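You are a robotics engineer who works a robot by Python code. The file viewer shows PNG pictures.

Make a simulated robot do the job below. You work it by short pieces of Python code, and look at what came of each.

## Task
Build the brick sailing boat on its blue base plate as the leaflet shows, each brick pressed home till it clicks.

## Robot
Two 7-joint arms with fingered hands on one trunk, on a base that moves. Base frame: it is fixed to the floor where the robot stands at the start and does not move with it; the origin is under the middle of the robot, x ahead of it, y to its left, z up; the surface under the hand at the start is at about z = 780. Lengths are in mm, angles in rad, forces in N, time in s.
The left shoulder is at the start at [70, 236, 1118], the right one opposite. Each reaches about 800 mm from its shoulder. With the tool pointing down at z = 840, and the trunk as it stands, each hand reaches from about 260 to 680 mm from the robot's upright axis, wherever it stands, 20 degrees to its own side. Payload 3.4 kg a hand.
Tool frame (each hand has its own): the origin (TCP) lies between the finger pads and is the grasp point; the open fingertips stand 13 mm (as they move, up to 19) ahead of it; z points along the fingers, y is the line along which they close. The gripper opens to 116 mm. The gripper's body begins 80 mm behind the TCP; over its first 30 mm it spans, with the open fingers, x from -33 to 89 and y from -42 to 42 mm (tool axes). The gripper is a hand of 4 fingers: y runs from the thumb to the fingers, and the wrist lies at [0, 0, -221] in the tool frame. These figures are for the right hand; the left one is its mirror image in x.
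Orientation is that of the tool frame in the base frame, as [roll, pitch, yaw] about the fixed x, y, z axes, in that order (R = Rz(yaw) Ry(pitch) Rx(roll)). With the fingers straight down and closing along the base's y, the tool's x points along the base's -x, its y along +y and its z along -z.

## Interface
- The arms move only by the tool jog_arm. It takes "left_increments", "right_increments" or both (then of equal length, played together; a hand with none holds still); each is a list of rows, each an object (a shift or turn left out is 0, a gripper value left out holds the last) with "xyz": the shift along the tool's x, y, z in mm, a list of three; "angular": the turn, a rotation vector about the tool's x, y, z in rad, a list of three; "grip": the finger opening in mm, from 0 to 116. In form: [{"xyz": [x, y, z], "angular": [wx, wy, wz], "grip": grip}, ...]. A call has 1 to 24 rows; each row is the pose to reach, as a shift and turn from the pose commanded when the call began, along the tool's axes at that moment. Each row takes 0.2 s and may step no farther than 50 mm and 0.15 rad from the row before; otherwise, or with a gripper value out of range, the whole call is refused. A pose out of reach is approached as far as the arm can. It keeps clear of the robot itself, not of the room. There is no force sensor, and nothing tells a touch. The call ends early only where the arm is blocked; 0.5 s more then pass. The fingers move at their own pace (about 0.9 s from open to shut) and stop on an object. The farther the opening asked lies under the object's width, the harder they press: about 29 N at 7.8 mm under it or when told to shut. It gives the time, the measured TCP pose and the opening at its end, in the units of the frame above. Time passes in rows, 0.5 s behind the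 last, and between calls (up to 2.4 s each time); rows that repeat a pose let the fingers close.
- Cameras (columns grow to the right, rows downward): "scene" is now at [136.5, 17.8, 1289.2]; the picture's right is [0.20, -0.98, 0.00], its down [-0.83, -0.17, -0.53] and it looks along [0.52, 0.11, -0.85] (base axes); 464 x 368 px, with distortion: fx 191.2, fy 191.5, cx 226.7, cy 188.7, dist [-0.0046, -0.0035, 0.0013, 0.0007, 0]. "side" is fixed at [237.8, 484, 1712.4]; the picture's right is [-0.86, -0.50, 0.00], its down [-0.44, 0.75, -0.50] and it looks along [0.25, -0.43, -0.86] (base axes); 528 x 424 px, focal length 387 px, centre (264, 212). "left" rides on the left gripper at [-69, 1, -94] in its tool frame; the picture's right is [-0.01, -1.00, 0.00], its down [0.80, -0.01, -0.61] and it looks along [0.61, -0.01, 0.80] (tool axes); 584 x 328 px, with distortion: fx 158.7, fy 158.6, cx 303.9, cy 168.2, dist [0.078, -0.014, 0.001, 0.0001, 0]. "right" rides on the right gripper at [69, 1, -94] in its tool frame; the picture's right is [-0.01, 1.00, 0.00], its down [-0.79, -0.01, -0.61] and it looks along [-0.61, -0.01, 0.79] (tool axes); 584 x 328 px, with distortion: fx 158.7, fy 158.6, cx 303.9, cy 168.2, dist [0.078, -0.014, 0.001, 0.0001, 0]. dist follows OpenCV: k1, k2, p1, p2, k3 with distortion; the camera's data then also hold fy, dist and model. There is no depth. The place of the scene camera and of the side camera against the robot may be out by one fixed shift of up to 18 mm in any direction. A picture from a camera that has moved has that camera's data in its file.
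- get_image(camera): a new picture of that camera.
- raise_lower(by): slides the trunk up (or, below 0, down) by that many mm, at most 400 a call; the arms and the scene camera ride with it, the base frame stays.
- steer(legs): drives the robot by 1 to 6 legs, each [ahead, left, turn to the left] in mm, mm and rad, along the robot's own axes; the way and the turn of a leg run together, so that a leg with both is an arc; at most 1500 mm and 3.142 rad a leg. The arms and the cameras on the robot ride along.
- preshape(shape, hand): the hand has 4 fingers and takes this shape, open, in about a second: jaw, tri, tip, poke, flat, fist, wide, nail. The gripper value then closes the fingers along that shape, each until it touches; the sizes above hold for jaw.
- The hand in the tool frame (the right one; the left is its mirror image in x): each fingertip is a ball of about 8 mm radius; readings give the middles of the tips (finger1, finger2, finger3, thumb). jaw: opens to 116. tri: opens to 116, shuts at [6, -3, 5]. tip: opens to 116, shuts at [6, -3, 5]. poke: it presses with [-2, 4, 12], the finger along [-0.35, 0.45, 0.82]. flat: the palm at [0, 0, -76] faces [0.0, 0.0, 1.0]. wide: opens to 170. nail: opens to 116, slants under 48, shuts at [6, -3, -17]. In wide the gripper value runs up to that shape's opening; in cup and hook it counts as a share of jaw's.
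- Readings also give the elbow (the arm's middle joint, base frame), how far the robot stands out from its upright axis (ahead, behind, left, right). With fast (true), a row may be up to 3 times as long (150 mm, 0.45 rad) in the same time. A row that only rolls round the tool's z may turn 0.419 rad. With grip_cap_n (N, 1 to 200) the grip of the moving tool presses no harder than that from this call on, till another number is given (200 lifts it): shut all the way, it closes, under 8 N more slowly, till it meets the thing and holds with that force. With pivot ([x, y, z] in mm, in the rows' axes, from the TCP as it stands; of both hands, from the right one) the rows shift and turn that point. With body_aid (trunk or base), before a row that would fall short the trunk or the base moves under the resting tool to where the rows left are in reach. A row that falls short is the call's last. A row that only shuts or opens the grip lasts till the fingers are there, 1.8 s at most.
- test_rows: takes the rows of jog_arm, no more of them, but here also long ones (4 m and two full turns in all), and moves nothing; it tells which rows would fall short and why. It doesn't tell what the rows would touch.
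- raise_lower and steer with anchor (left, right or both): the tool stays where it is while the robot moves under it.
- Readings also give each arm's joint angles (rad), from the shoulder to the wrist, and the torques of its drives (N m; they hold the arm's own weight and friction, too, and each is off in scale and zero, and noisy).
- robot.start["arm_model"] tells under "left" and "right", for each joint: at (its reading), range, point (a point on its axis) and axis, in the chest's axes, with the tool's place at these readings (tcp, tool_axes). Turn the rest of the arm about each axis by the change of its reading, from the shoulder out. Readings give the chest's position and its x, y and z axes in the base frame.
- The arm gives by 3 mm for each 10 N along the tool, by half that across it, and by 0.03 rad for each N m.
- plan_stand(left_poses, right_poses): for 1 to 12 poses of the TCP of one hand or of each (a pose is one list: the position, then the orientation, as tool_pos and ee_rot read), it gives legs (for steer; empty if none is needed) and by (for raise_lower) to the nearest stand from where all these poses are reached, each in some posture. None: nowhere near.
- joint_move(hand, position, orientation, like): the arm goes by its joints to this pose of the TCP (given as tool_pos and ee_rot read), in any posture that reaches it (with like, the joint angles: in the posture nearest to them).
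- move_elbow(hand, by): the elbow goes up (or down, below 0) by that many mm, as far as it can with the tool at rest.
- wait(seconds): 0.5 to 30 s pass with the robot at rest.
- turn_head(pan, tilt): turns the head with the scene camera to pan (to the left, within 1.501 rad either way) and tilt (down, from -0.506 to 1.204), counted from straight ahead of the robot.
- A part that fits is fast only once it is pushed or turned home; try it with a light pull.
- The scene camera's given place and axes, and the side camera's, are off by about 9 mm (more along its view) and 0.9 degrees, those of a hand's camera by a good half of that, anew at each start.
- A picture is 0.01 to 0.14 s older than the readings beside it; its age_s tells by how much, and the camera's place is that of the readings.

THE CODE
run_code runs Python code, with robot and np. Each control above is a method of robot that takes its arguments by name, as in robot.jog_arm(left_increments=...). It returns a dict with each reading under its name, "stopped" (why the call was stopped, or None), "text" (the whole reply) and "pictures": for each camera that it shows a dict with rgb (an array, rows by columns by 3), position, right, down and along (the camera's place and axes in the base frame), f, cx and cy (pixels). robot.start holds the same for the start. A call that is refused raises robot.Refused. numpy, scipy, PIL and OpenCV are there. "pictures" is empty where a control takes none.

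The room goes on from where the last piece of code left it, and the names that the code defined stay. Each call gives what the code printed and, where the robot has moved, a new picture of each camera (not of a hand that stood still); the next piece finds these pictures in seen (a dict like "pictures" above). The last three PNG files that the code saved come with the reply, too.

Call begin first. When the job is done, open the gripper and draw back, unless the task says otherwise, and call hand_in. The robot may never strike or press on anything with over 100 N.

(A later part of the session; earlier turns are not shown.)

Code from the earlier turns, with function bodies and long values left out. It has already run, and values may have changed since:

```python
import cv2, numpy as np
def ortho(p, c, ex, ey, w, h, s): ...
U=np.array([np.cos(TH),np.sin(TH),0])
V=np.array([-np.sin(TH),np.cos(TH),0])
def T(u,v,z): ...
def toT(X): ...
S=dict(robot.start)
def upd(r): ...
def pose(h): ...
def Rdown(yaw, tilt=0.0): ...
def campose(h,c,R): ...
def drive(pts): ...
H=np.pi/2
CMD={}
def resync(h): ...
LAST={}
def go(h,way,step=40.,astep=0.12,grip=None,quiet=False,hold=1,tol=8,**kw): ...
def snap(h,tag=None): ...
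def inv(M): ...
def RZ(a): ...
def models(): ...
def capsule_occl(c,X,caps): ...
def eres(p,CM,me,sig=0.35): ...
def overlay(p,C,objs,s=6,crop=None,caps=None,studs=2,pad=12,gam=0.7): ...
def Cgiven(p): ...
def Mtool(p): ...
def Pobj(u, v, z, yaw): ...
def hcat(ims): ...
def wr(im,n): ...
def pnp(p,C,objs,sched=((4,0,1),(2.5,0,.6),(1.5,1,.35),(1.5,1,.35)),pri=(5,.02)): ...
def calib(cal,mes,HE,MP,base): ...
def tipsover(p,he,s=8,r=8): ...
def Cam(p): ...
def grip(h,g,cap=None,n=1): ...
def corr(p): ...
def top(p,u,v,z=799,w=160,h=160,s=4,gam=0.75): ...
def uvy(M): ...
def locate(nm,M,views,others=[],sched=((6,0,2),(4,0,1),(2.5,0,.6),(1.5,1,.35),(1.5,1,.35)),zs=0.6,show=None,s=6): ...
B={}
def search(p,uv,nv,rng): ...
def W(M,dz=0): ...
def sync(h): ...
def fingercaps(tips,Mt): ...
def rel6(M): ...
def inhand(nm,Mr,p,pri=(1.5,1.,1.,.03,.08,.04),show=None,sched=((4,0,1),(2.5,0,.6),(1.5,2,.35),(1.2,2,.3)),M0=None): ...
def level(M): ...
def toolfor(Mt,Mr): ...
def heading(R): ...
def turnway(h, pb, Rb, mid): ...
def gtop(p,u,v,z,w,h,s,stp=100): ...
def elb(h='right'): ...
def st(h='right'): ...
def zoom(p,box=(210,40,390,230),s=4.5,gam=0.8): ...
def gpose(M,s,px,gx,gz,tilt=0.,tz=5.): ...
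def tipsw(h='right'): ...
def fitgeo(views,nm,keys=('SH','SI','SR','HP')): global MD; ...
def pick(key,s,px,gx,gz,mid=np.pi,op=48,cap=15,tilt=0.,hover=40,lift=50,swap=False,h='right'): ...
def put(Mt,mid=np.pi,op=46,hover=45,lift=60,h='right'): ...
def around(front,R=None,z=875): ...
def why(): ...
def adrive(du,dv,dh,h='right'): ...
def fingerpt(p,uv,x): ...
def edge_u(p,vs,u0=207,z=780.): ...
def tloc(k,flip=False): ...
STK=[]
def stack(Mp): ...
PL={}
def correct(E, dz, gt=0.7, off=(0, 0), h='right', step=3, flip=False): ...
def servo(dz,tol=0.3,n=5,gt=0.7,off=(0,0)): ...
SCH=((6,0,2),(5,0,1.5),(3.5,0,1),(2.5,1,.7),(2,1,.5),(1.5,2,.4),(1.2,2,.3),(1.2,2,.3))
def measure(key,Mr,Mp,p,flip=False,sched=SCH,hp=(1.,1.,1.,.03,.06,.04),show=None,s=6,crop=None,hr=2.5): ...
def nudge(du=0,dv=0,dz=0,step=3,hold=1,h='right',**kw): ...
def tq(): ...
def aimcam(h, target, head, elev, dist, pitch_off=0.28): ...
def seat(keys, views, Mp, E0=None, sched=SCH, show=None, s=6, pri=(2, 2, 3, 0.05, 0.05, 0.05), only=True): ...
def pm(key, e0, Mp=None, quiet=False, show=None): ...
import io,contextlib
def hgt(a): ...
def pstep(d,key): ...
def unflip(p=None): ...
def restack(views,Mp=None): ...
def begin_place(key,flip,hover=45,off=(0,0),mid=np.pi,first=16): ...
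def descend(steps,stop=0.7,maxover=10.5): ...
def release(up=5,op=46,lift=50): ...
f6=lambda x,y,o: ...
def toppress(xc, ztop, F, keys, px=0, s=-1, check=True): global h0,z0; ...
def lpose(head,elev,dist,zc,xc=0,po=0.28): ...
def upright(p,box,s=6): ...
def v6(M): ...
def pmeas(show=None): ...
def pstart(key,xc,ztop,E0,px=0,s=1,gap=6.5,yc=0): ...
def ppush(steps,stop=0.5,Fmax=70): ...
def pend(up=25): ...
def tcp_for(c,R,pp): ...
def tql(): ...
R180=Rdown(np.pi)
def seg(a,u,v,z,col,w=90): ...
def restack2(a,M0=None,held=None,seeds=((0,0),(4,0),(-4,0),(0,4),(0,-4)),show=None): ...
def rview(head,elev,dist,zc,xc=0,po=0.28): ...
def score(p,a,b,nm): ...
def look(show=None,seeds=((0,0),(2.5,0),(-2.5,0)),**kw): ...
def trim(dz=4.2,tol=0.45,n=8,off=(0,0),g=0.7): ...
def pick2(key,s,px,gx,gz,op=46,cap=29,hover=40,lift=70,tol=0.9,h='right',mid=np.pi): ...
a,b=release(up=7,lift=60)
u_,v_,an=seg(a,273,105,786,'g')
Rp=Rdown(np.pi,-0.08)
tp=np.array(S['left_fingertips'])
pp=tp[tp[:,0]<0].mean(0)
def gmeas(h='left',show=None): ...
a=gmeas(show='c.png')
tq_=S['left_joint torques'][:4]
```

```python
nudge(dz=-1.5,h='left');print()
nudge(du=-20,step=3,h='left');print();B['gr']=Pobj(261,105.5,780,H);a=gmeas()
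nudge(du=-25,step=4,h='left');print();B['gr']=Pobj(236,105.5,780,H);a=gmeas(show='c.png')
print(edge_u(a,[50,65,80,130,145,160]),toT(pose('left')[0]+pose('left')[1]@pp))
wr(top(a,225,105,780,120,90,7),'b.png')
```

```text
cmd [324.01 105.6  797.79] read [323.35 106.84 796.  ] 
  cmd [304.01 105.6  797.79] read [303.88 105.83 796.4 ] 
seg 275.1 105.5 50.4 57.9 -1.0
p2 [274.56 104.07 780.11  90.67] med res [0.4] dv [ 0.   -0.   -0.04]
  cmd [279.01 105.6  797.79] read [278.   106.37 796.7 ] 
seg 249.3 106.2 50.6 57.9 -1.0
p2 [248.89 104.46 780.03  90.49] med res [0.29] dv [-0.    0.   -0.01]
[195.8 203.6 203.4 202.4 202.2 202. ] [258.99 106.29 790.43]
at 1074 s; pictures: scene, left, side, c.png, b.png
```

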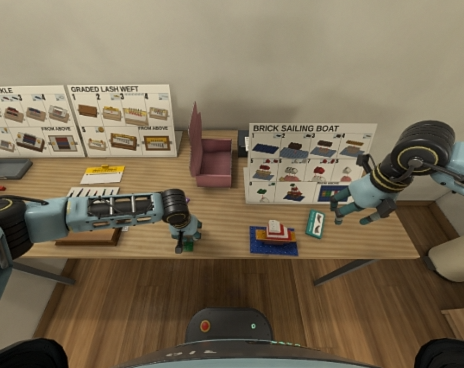

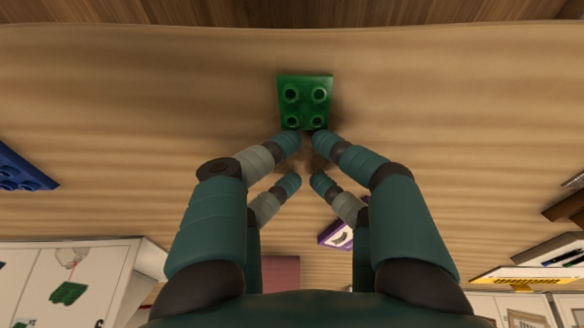

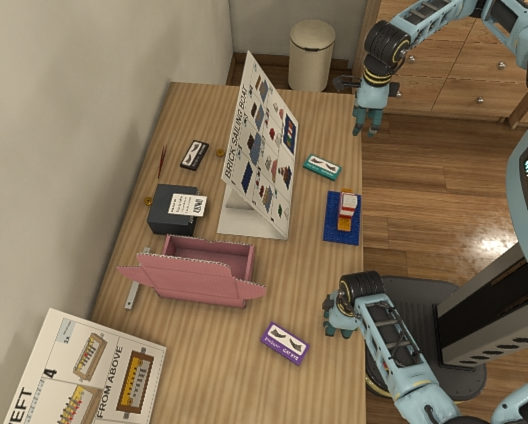

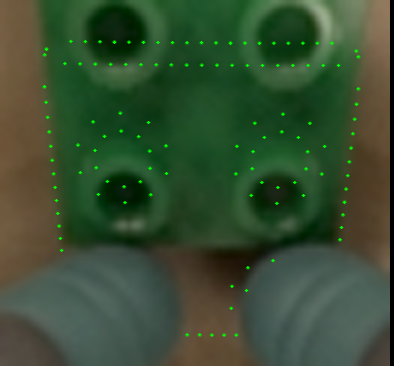

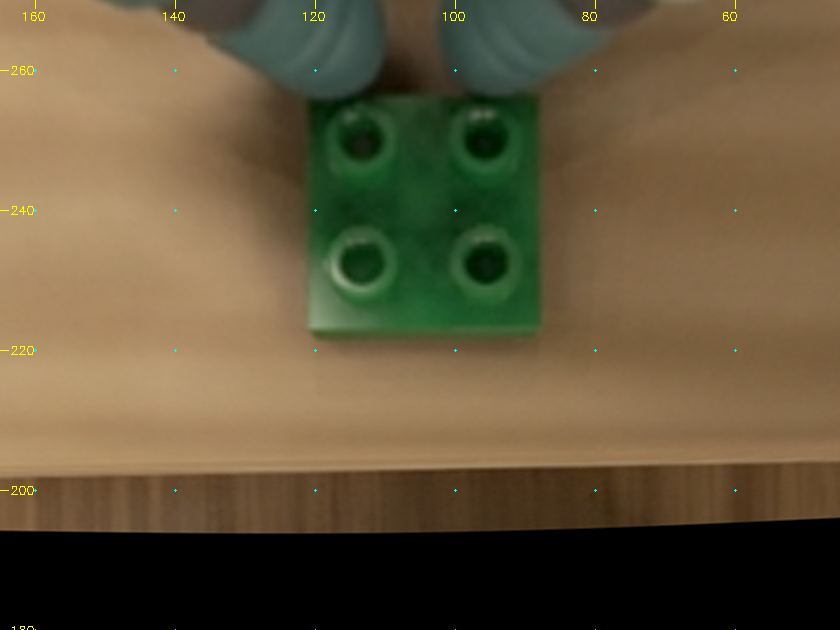

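```python
def gmeas2(show='c.png'):
    a=snap('left');p=toT(pose('left')[0]+pose('left')[1]@pp);t=uvy(B['gr'])
    B['gr']=locate('p2',Pobj(p[0]-22,t[1],780,H),[a],sched=SCH[2:],zs=1.0,show=show);print('pair',p);return a
a=gmeas2()
nudge(du=-14,step=3,h='left');print();a=gmeas2()
wr(top(a,215,105,780,100,60,9),'b.png');print(toT(Cam(a)[:3,3]))
im=ortho(corr(a),T(205,140,780),-V,-U,20,20,4).astype(float).mean(1)
print([(round(215-i/4,1),int(im[i].mean())) for i in range(0,80,2)])
```

```text
p2 [237.23 104.37 779.6   90.48] med res [0.12] dv [ 0.   -0.    0.14]
pair [258.99 106.29 790.43]
  cmd [265.01 105.6  797.79] read [264.53 106.16 797.9 ] 
p2 [222.32 104.49 780.08  89.66] med res [0.31] dv [-0.   -0.   -0.03]
pair [245.53 106.09 791.59]
[185.68 103.09 885.89]
[(215.0, 126), (214.5, 126), (214.0, 127), (213.5, 126), (213.0, 125), (212.5, 124), (212.0, 122), (211.5, 120), (211.0, 118), (210.5, 116), (210.0, 114), (209.5, 113), (209.0, 113), (208.5, 114), (208.0, 116), (207.5, 118), (207.0, 121), (206.5, 122), (206.0, 122), (205.5, 123), (205.0, 123), (204.5, 116), (204.0, 114), (203.5, 106), (203.0, 104), (202.5, 99), (202.0, 90), (201.5, 91), (201.0, 84), (200.5, 51), (200.0, 47), (199.5, 49), (199.0, 49), (198.5, 49), (198.0, 50), (197.5, 50), (197.0, 49), (196.5, 49), (196.0, 49), (195.5, 49)]
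at 1075 s; pictures: scene, left, side, c.png, b.png
```

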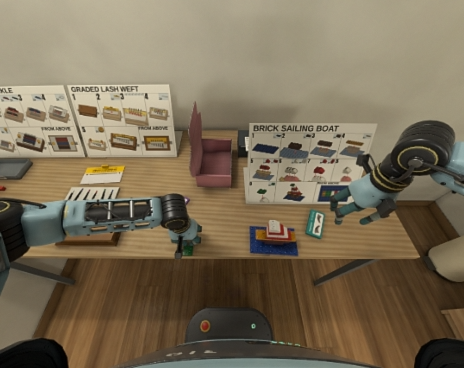

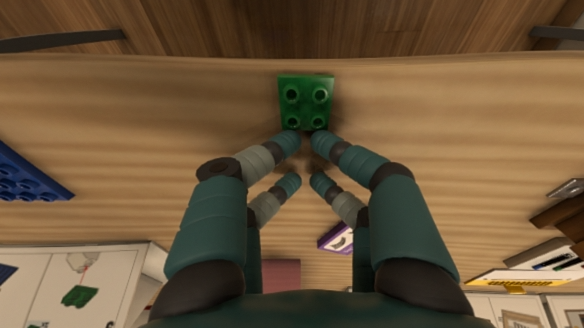

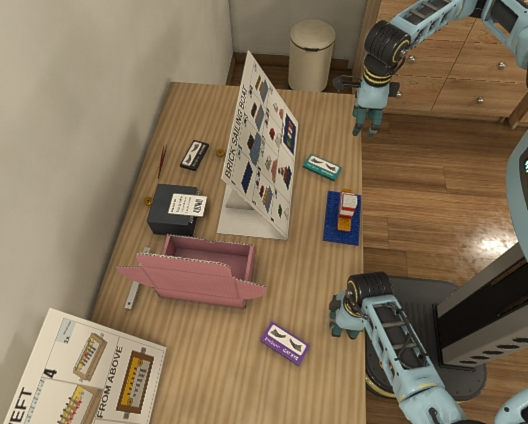

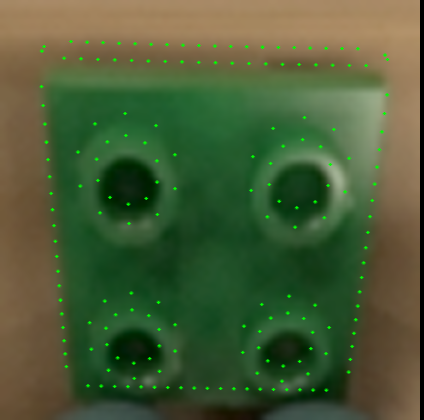

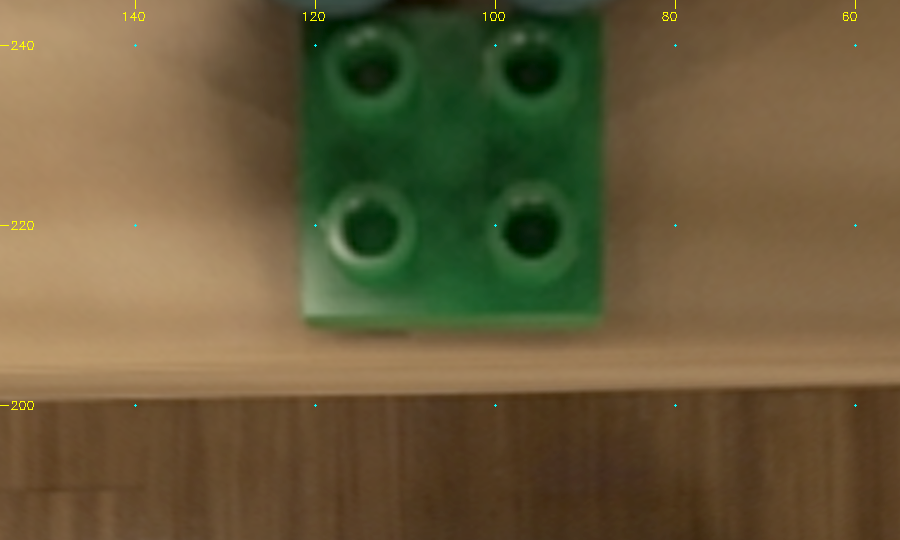

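```python
P_push=CMD['left']
nudge(du=4,h='left');print();nudge(dz=20,step=8,h='left');print();nudge(du=25,step=15,h='left');print()
def gap(a,M0,show=None):
    M=locate('p2',M0,[a],sched=SCH[3:],zs=1.0,show=show);t=uvy(M)
    vs=t[1]+np.array([-45,-35,-26,26,35,45]);eu=edge_u(a,vs,205,z=t[2]);k=np.polyfit(vs-t[1],eu,1)
    print('edge',eu,'at plate',round(k[1],2),'slope deg',round(np.degrees(k[0]),2),'centre inside by',round(t[0]-k[1],2),'cam',toT(Cam(a)[:3,3]));return M,k[1]
a=snap('left');B['gr'],eu=gap(a,Pobj(224.5,104.5,780,H),'c.png');wr(top(a,215,105,780,100,60,9),'b.png')
```

```text
cmd [269.01 105.6  797.79] read [267.17 106.99 798.8 ] 
  cmd [269.01 105.6  817.79] read [267.43 107.85 817.  ] 
  cmd [294.01 105.6  817.79] read [291.97 104.95 817.6 ] 
p2 [223.27 103.9  779.75  89.55] med res [0.25] dv [-0.   -0.    0.09]
edge [208.  207.6 207.2 206.4 206.4 206.6] at plate 207.03 slope deg -0.92 centre inside by 16.24 cam [213.3  101.88 905.75]
at 1078 s; pictures: scene, left, side, c.png, b.png
```

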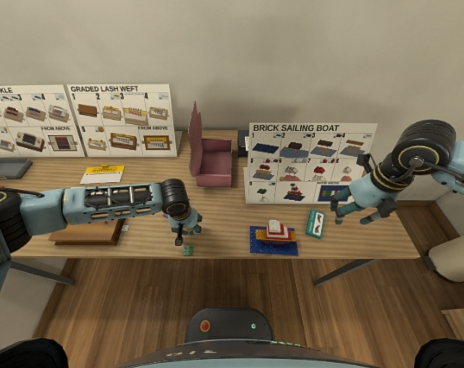

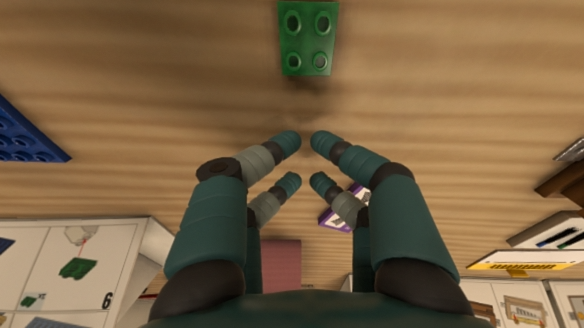

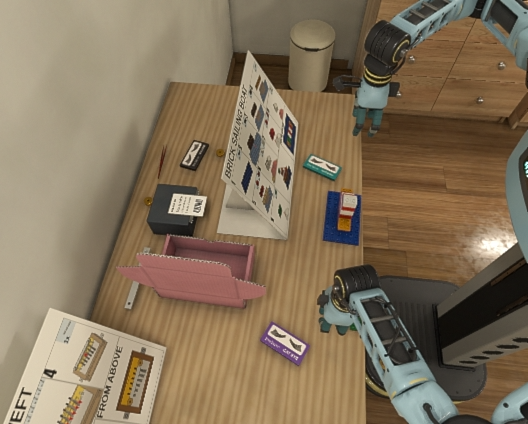

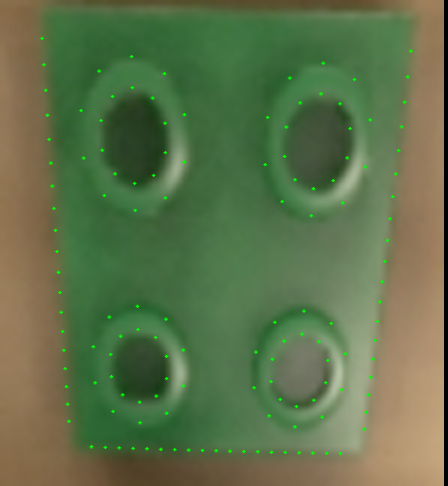

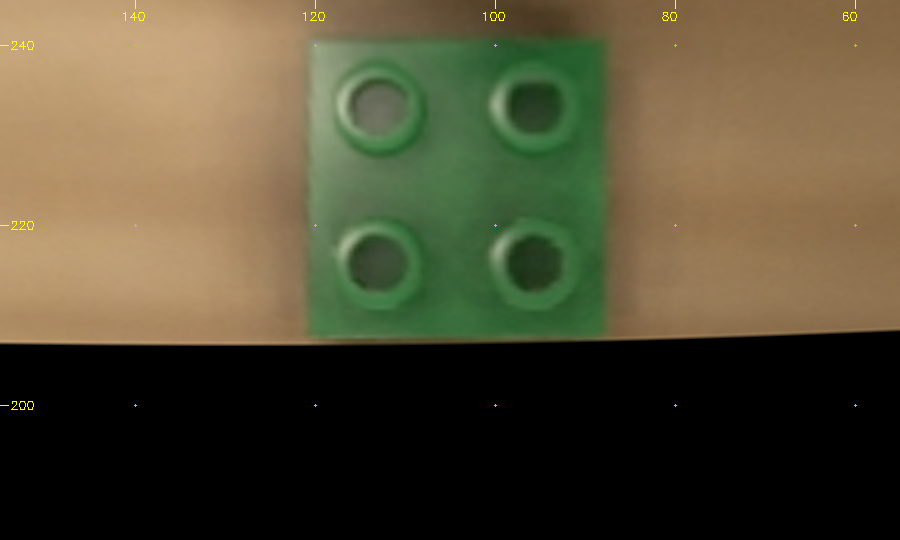

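```python
Rv=Rdown(np.pi,0.3);pv=campose('left',T(212,104,925),Rv);print(toT(pv))
go('left',[(T(285,105,830),None),(pv,Rv)],step=12)
a=snap('left');B['gr'],eu=gap(a,Pobj(223.5,104,780,H),'c.png');wr(top(a,215,105,780,100,60,9),'b.png')
```

```text
[250.14 105.   814.81]
left at [249.3  106.92 815.1 ] err [-0.84  1.92  0.29] mrad [ 2. -2.  2.] open 6.4
p2 [224.11 105.74 780.61  88.74] med res [0.14] dv [ 0.   -0.   -0.22]
edge [205.8 205.6 205.4 204.4 204.2 204. ] at plate 204.9 slope deg -1.14 centre inside by 19.21 cam [208.6  103.86 926.02]
at 1079 s; pictures: scene, left, side, c.png, b.png
```

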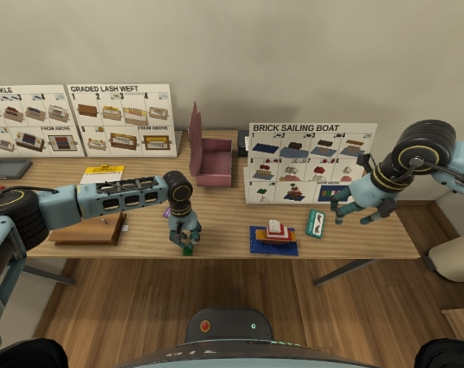

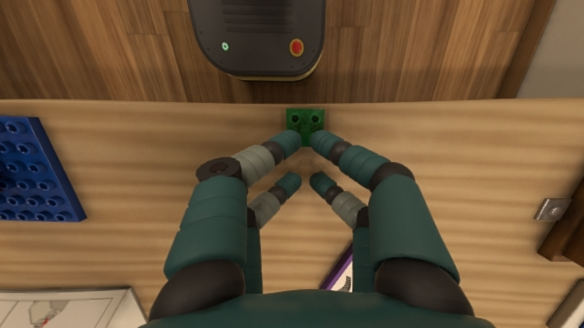

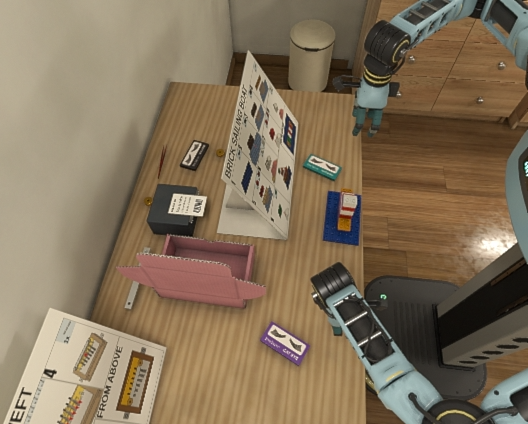

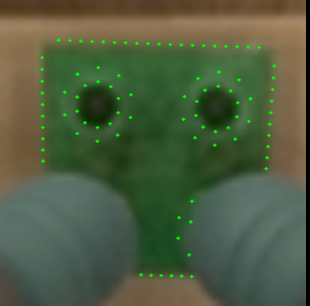

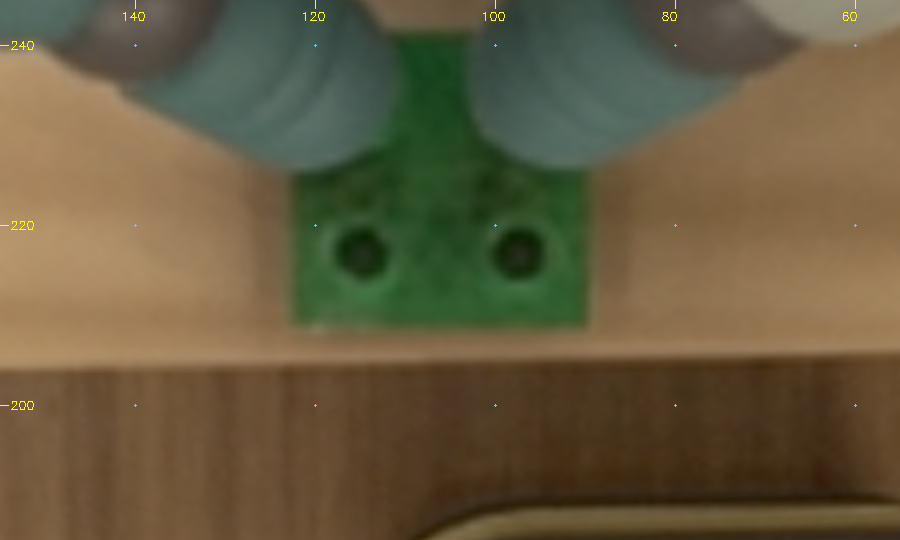

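```python
Rp2=RZ(np.radians(1.3))@Rp
go('left',[(T(275,106.5,822),Rp2),(T(271,106,810),Rp2)],step=10)
go('left',[(T(271,106,797.8),Rp2)],step=4)
def pgap(du_center=None,show='c.png'):
    a=snap('left');p=toT(pose('left')[0]+pose('left')[1]@pp);t=uvy(B['gr']);best=None
    u0=p[0]-21.4 if du_center is None else du_center
    with contextlib.redirect_stdout(io.StringIO()):
        M=locate('p2',Pobj(u0,t[1],780,np.radians(t[3])),[a],sched=SCH[4:],zs=1.0,show=show)
    t=uvy(M);c=toT(Cam(a)[:3,3]);vs=t[1]+np.array([-45,-35,-26,26,35,45]);eu=edge_u(a,vs,200,z=t[2]);k=np.polyfit(vs-t[1],eu,1)
    ue=c[0]+(k[1]-c[0])*(c[2]-t[2]+26.6)/(c[2]-t[2])
    print('pair',p,'green',t,'sil',round(k[1],1),'edge',round(ue,1),'centre inside',round(t[0]-ue,2));B['gr']=M
    wr(top(a,212,105,786,90,60,9),'b.png');return t[0]-ue
pgap(224.3)
nudge(du=-7,step=2,h='left');print();pgap()
nudge(du=-5,step=1.5,h='left');print();pgap()
nudge(du=-4,step=1.5,h='left');print();pgap()
```

```text
left at [270.49 106.87 810.6 ] err [-0.51  0.87  0.6 ] mrad [ 2.  0. -4.] open 6.4
left at [268.9  106.46 797.1 ] err [-2.1   0.46 -0.7 ] mrad [ 2.  1. -6.] open 6.4
pair [249.89 106.14 790.83] green [223.56 104.91 780.09  89.91] sil 201.7 edge 204.6 centre inside 18.92
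  cmd [264.  106.  797.8] read [264.   108.23 798.  ] 
pair [244.99 107.89 791.75] green [223.14 105.84 780.76  90.89] sil 201.6 edge 205.7 centre inside 17.43
  cmd [259.  106.  797.8] read [258.44 106.92 797.7 ] 
pair [239.42 106.58 791.45] green [217.49 104.48 780.62  91.02] sil 200.6 edge 205.9 centre inside 11.62
  cmd [255.  106.  797.8] read [253.45 107.97 797.5 ] 
pair [234.43 107.63 791.25] green [212.75 105.62 780.28  91.  ] sil 199.3 edge 205.5 centre inside 7.26
at 1085 s; pictures: scene, left, side, c.png, b.png
```

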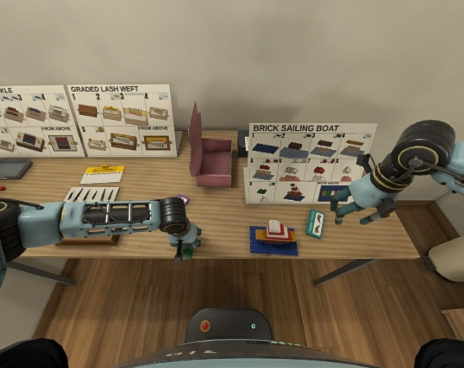

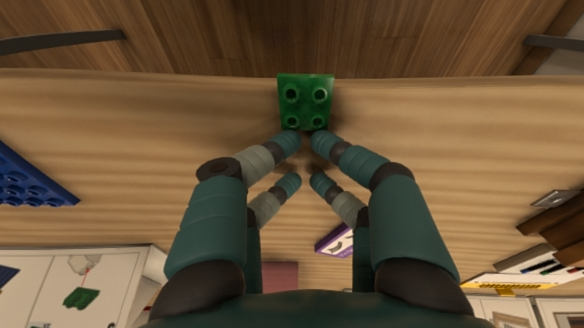

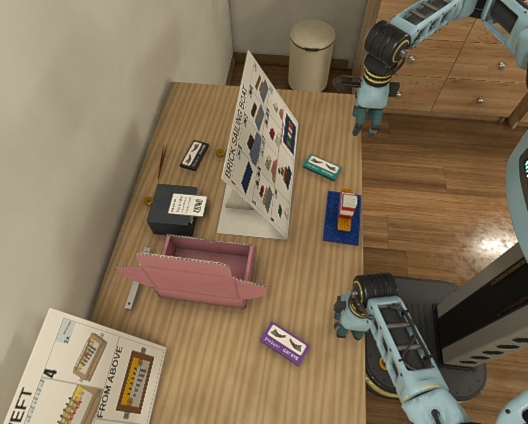

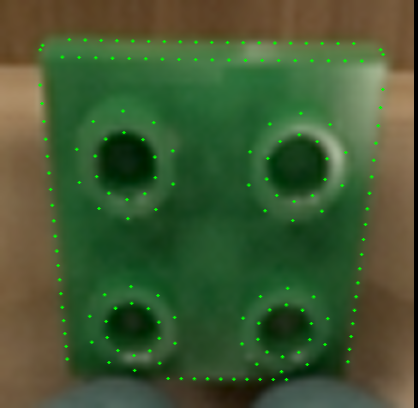

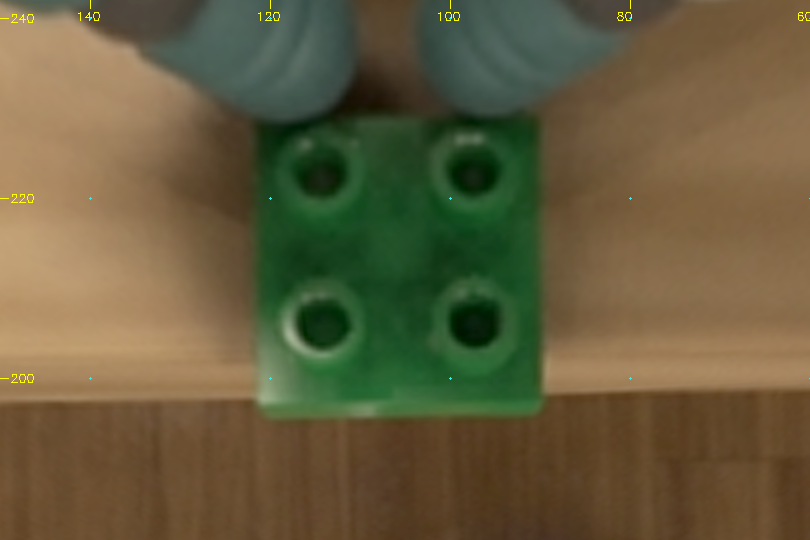

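```python
for i in range(5):
    nudge(du=-1.0,step=1,h='left');print();g=pgap()
    if g<5.0: break
```

```text
cmd [254.  106.  797.8] read [253.55 106.95 797.3 ] 
pair [234.54 106.59 791.03] green [212.74 104.49 780.26  91.19] sil 200.3 edge 206.8 centre inside 5.98
  cmd [253.  106.  797.8] read [253.25 106.75 797.7 ] 
pair [234.23 106.4  791.47] green [212.5  104.6  780.32  91.27] sil 200.5 edge 206.9 centre inside 5.57
  cmd [252.  106.  797.8] read [250.83 105.94 796.6 ] 
pair [231.81 105.59 790.37] green [210.05 104.2  779.76  91.28] sil 198.8 edge 205.5 centre inside 4.58
at 1087 s; pictures: scene, side, c.png, b.png
```

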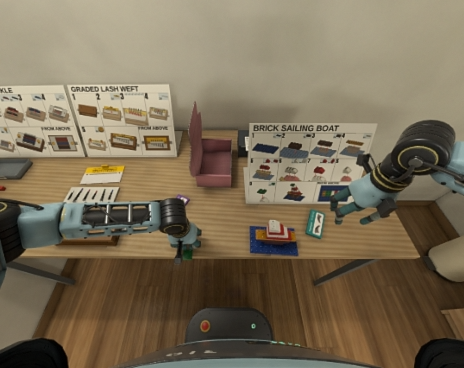

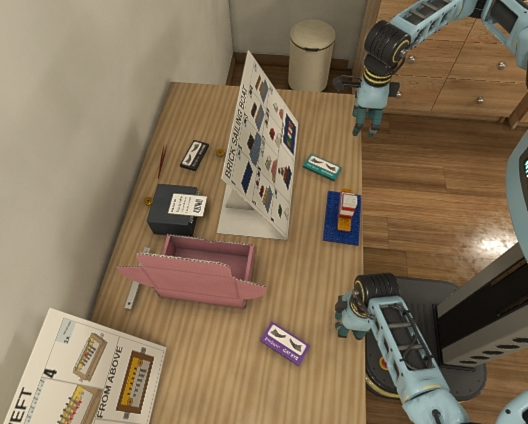

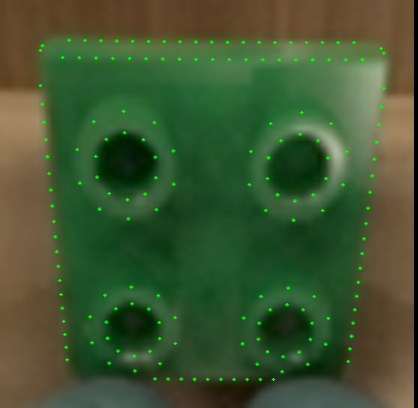

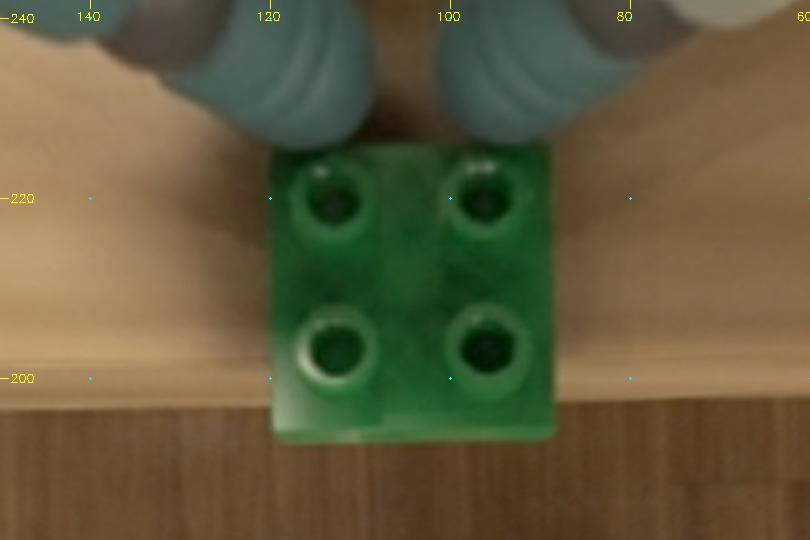

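```python
nudge(du=8,step=3,h='left');print();nudge(dz=40,step=12,h='left');print()
go('left',[(T(260,150,950),R180),(T(175,380,1100),R180)],grip=50)
go('right',[(T(230,-250,1010),None)])
drive([(-122,108,0)]);resync('right');resync('left')
go('right',[(T(200,60,990),R180),(T(181,104,870),R180)],grip=46)
a=snap('right');B['gr'],eu=gap(a,B['gr'],'c.png');wr(top(a,212,105,786,90,60,9),'b.png');st()
```

```text
cmd [260.  106.  797.8] read [258.32 106.65 798.1 ] 
  cmd [260.  106.  837.8] read [258.87 107.17 836.8 ] 
left at [ 173.88  380.47 1101.5 ] err [-1.12  0.47  1.5 ] mrad [-4.  2.  0.] open 49.6
right at [ 228.64 -250.89 1012.8 ] err [-1.36 -0.89  2.8 ] mrad [-2. -1. -0.] open 46.6
base [-118.1   106.23    0.01]
right at [181.37 105.58 869.8 ] err [ 0.37  1.58 -0.2 ] mrad [-5. -1.  3.] open 46.6
p2 [211.04 105.   780.45  90.21] med res [0.15] dv [ 0.    0.   -0.25]
edge [206.2 206.4 206.4 205.8 205.6 205.4] at plate 205.97 slope deg -0.58 centre inside by 5.08 cam [248.92 103.76 961.64]
tcp [181.37 105.58 869.8 ] elbow [ 183.01 -202.27 1112.4 ] q [1.066, 0.374, -1.635, 2.021, -2.105, 1.559, 0.103] chest z 1240.6
at 1099 s; pictures: scene, right, left, side, c.png, b.png
```

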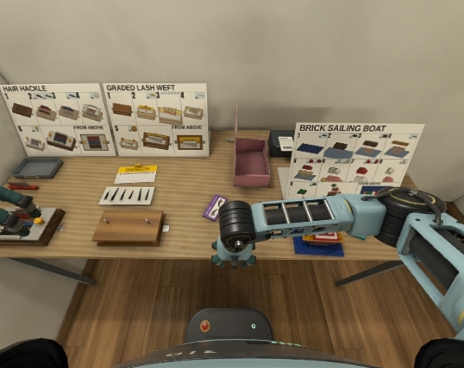

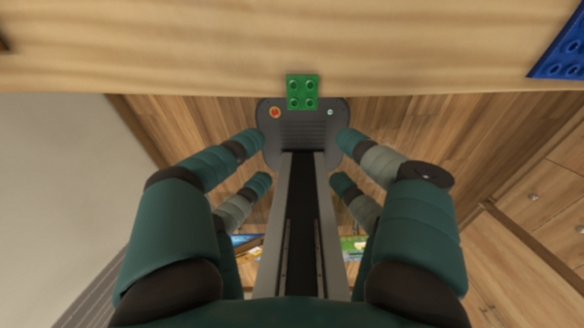

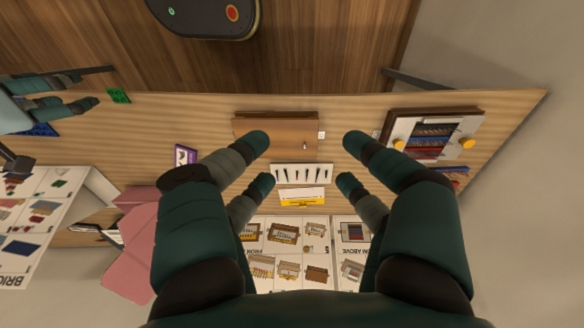

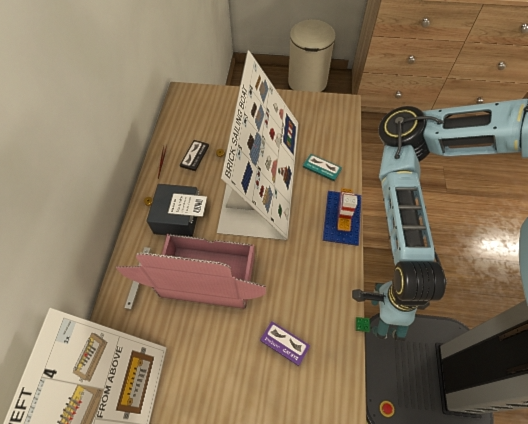

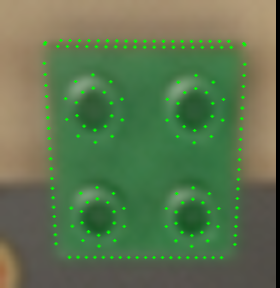

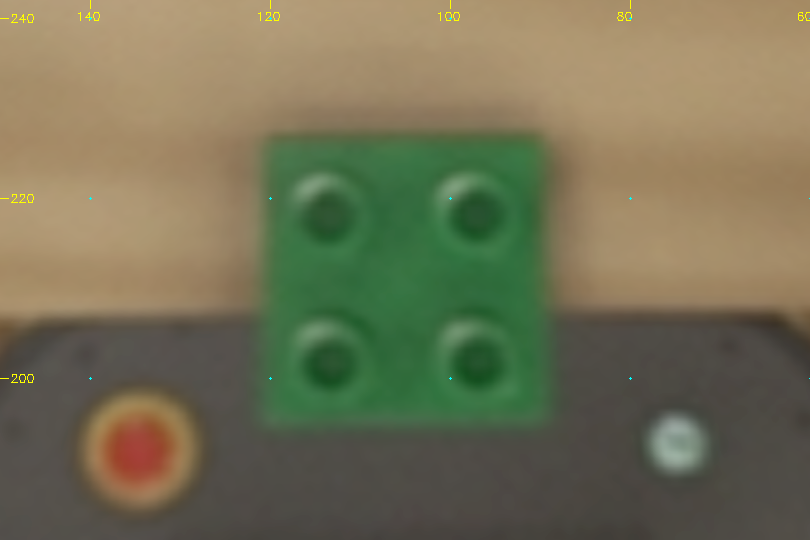

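```python
Gp=gpose(B['gr'],1,19,-11.3,5.3);want=inv(Gp)@B['gr'];print(want[:3,3])
go('right',[W(Gp,25)],step=15)
a=snap('right');B['gr'],eu=gap(a,B['gr']);Gp=gpose(B['gr'],1,19,-11.3,5.3)
def ghand(Mr0=None,show=None):
    b=snap('right');Mr=inhand('p2',inv(Mtool(b))@B['gr'] if Mr0 is None else Mr0,b,pri=(2,2,2,.01,.01,.04),sched=((3,0,1),(2.5,1,.6),(1.5,2,.35),(1.2,2,.3)),show=show);return b,Mr
go('right',[W(Gp,8)],step=6)
b,Mr=ghand();d=Mr[:3,3]-want[:3,3]-[0,0,4];print('d',d)
go('right',[(CMD['right'][0]+CMD['right'][1]@d,None)],step=3)
b,Mr=ghand(show='c.png');print('left to go',Mr[:3,3]-want[:3,3],S['right_fingertips']);tq()
wr(zoom(b,(230,70,370,200),6),'b.png')
```

```text
[30.3  0.  10.3]
right at [179.9  106.97 816.7 ] err [-0.84  2.08  0.95] mrad [-5. -1. -1.] open 46.6
p2 [210.56 105.16 780.09  90.49] med res [0.14] dv [-0.    0.    0.13]
edge [206.4 206.2 206.4 198.2 205.8 205.6] at plate 204.77 slope deg -1.92 centre inside by 5.79 cam [247.45 105.15 908.54]
right at [179.42 106.85 797.  ] err [-0.84  1.95 -1.39] mrad [-5. -1. -6.] open 46.6
inhand [30.91  1.54 18.16] change [-0.21  0.16 -1.22] [-0.22 -0.67 -0.15] res 0.2
d [0.61 1.54 3.86]
right at [179.78 103.65 794.7 ] err [-1.1   0.27  0.17] mrad [-5. -1. -6.] open 46.6
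inhand [30.53 -0.48 14.48] change [-0.24 -1.01  0.16] [-0.03 -0.59  0.09] res 0.13
left to go [ 0.23 -0.48  4.18] [[18.5, 31.5, 4.6], [-19.2, 30.1, 4.6], [-19.4, -31.5, 5.3], [18.0, -30.8, 4.0]]
     tq [11.45, -1.02, 2.7, 4.49] tips [4.6 4.6 5.3 4. ]
at 1102 s; pictures: scene, right, side, c.png, b.png
```

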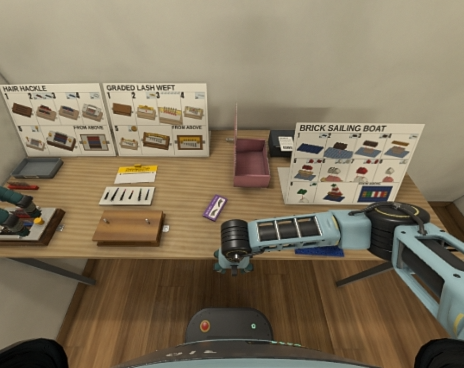

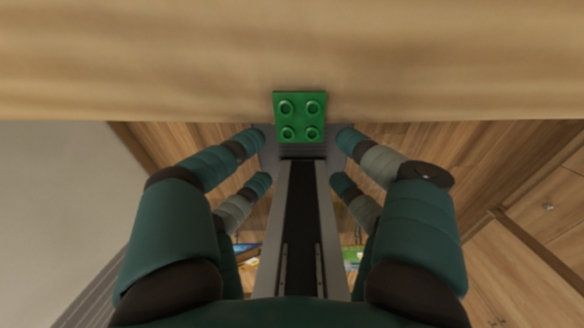

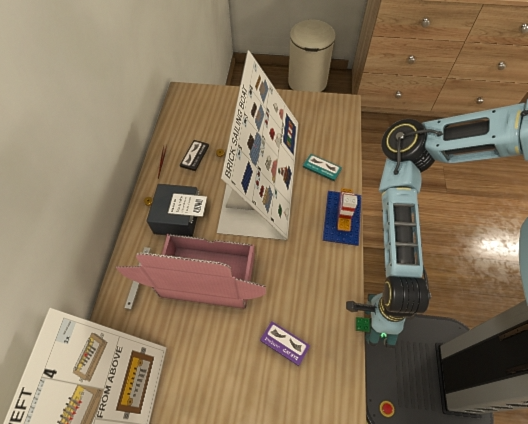

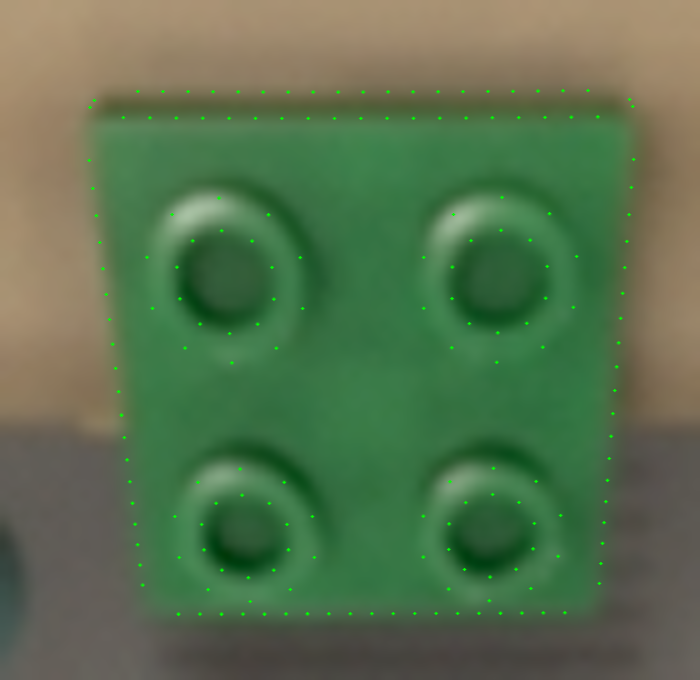

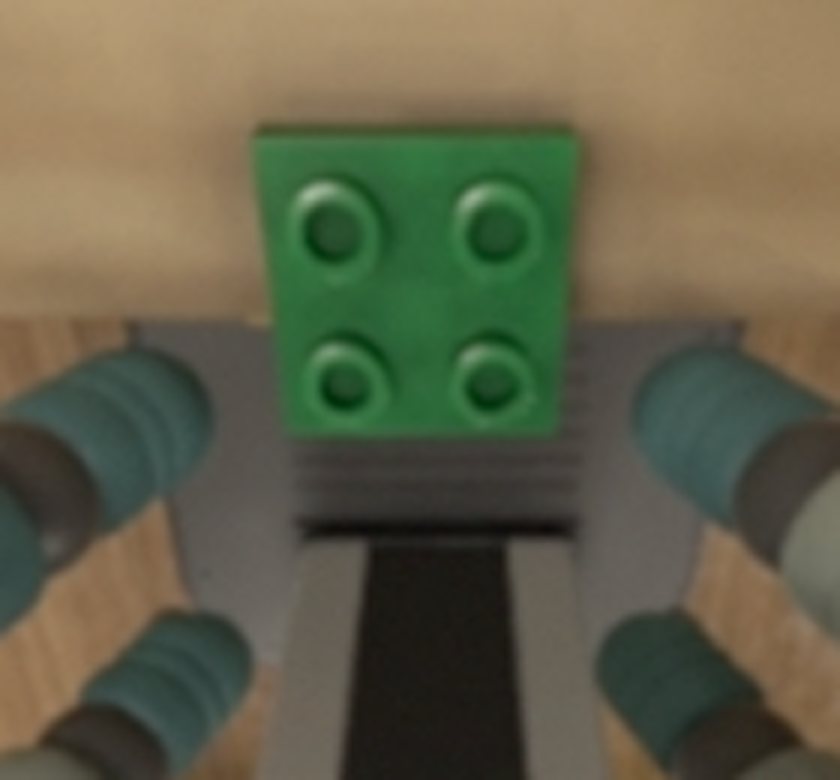

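```python
wantp=np.array([30.1,0.4,9.6])
for i in range(6):
    d=Mr[:3,3]-wantp
    if i and np.abs(d).max()<0.55: break
    go('right',[(CMD['right'][0]+CMD['right'][1]@d*(1 if i==0 else 0.7),None)],step=2,quiet=True)
    b,Mr=ghand(show='c.png');tq()
print(Mr[:3,3]-wantp,S['right_fingertips'])
wr(zoom(b,(230,70,370,200),6),'b.png')
```

```text
inhand [31.1  -0.17 10.19] change [ 0.46  0.05 -0.42] [0.19 0.47 0.05] res 0.19
     tq [11.06, -1.64, 2.74, 3.96] tips [4.6 4.6 5.3 4. ]
inhand [30.64 -0.13  9.45] change [ 0.74 -0.06  0.28] [-0.08 -0.36 -0.04] res 0.11
     tq [11.95, -0.97, 3.23, 3.73] tips [4.6 4.6 5.3 4. ]
[ 0.54 -0.53 -0.15] [[18.5, 31.5, 4.6], [-19.2, 30.1, 4.6], [-19.4, -31.5, 5.3], [18.0, -30.8, 4.0]]
at 1104 s; pictures: scene, right, side, c.png, b.png
```

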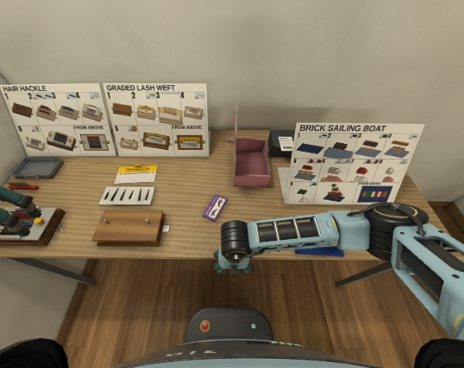

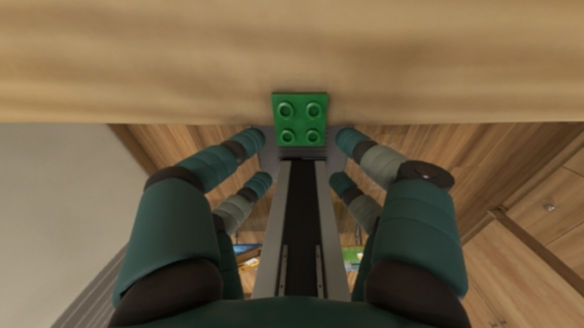

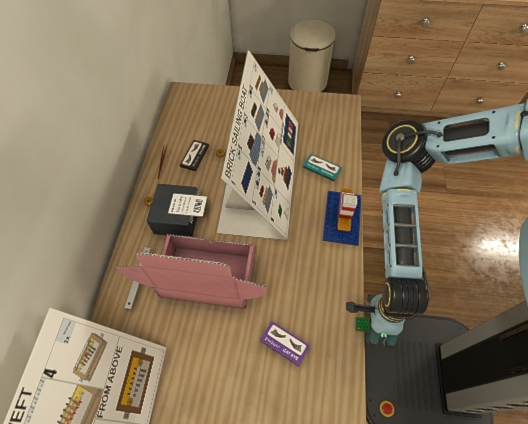

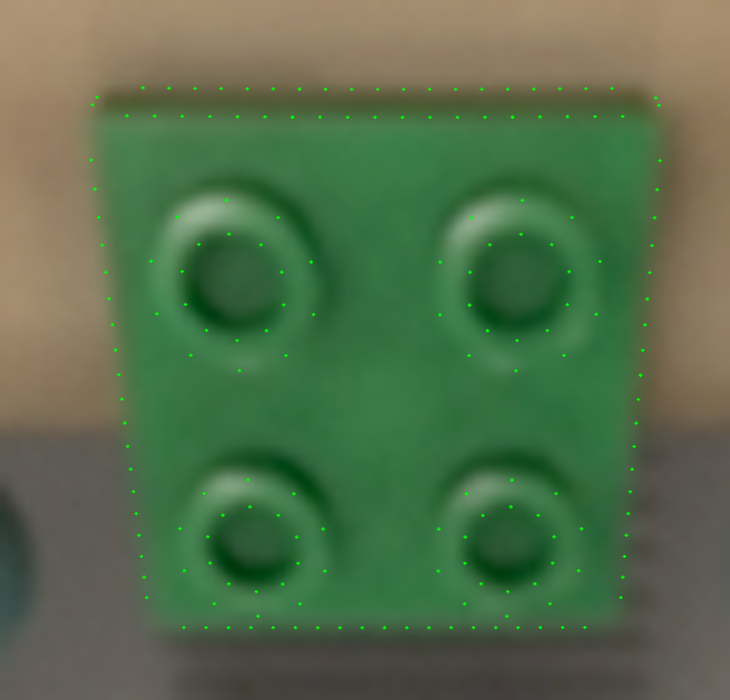

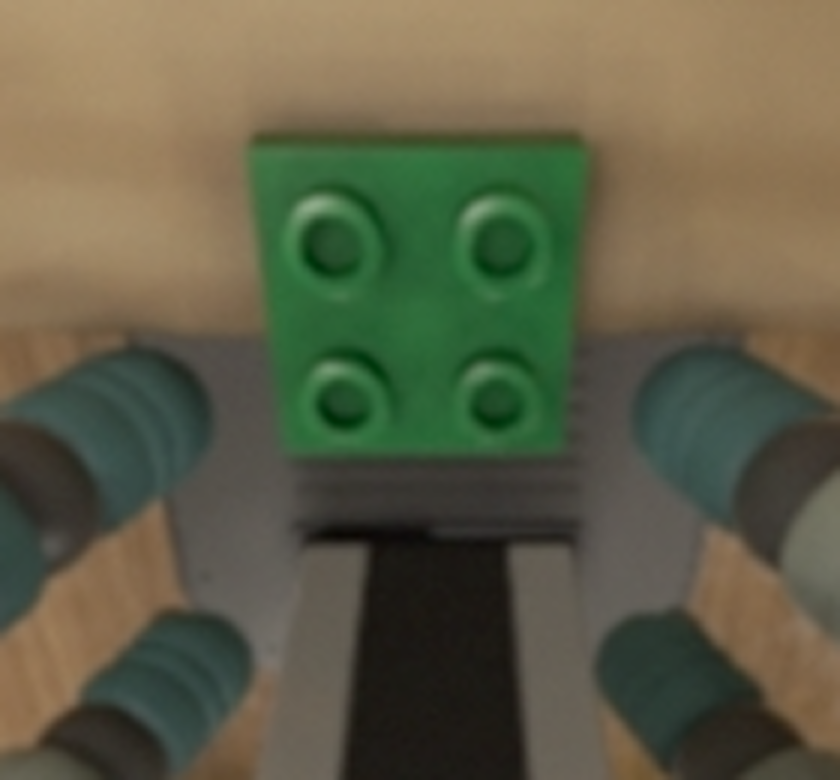

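```python
wantp=np.array([29.3,0.3,9.4])
for i in range(5):
    d=Mr[:3,3]-wantp
    if i and np.abs(d).max()<0.6: break
    go('right',[(CMD['right'][0]+CMD['right'][1]@d*0.8,None)],step=2,quiet=True)
    b,Mr=ghand();tq()
print(Mr[:3,3]-wantp)
if np.abs(Mr[:3,3]-wantp).max()<0.8:
    grip('right',20,cap=6);upd(robot.wait(seconds=1.0))
    c=snap('right');Mr2=inhand('p2',Mr,c,pri=(2,2,2,.05,.15,.06),sched=((4,0,1),(2.5,1,.6),(1.5,2,.35),(1.2,2,.3)),show='c.png')
    print(S['right_fingertips'],S['right_opening'])
    wr(hcat([zoom(b,(240,70,360,200),6),zoom(c,(240,70,360,200),6)]),'b.png')
```

```text
inhand [29.38  0.6  10.54] change [ 0.6  1.  -1.3] [-0.08  0.25 -0.22] res 0.2
     tq [12.35, -1.68, 3.05, 3.68] tips [4.6 4.6 5.3 4. ]
inhand [29.49  0.55  9.76] change [ 0.95 -0.16 -0.72] [-0.06  0.02  0.07] res 0.1
     tq [11.13, -1.3, 2.66, 3.45] tips [4.6 4.6 5.3 4. ]
[0.19 0.25 0.36]
grip 28.9 [[18.2, 21.4, 5.5], [-19.1, 16.8, 2.5], [-19.5, -18.3, 3.3], [18.4, -22.9, 4.1]]
inhand [28.95 -0.49 10.83] change [-0.53  1.04 -1.07] [ 0.3  11.67 -0.04] res 0.14
[[18.2, 21.4, 5.5], [-19.1, 16.8, 2.5], [-19.3, -17.4, 4.0], [18.5, -22.3, 3.5]] 28.5
at 1107 s; pictures: scene, right, side, c.png, b.png
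```

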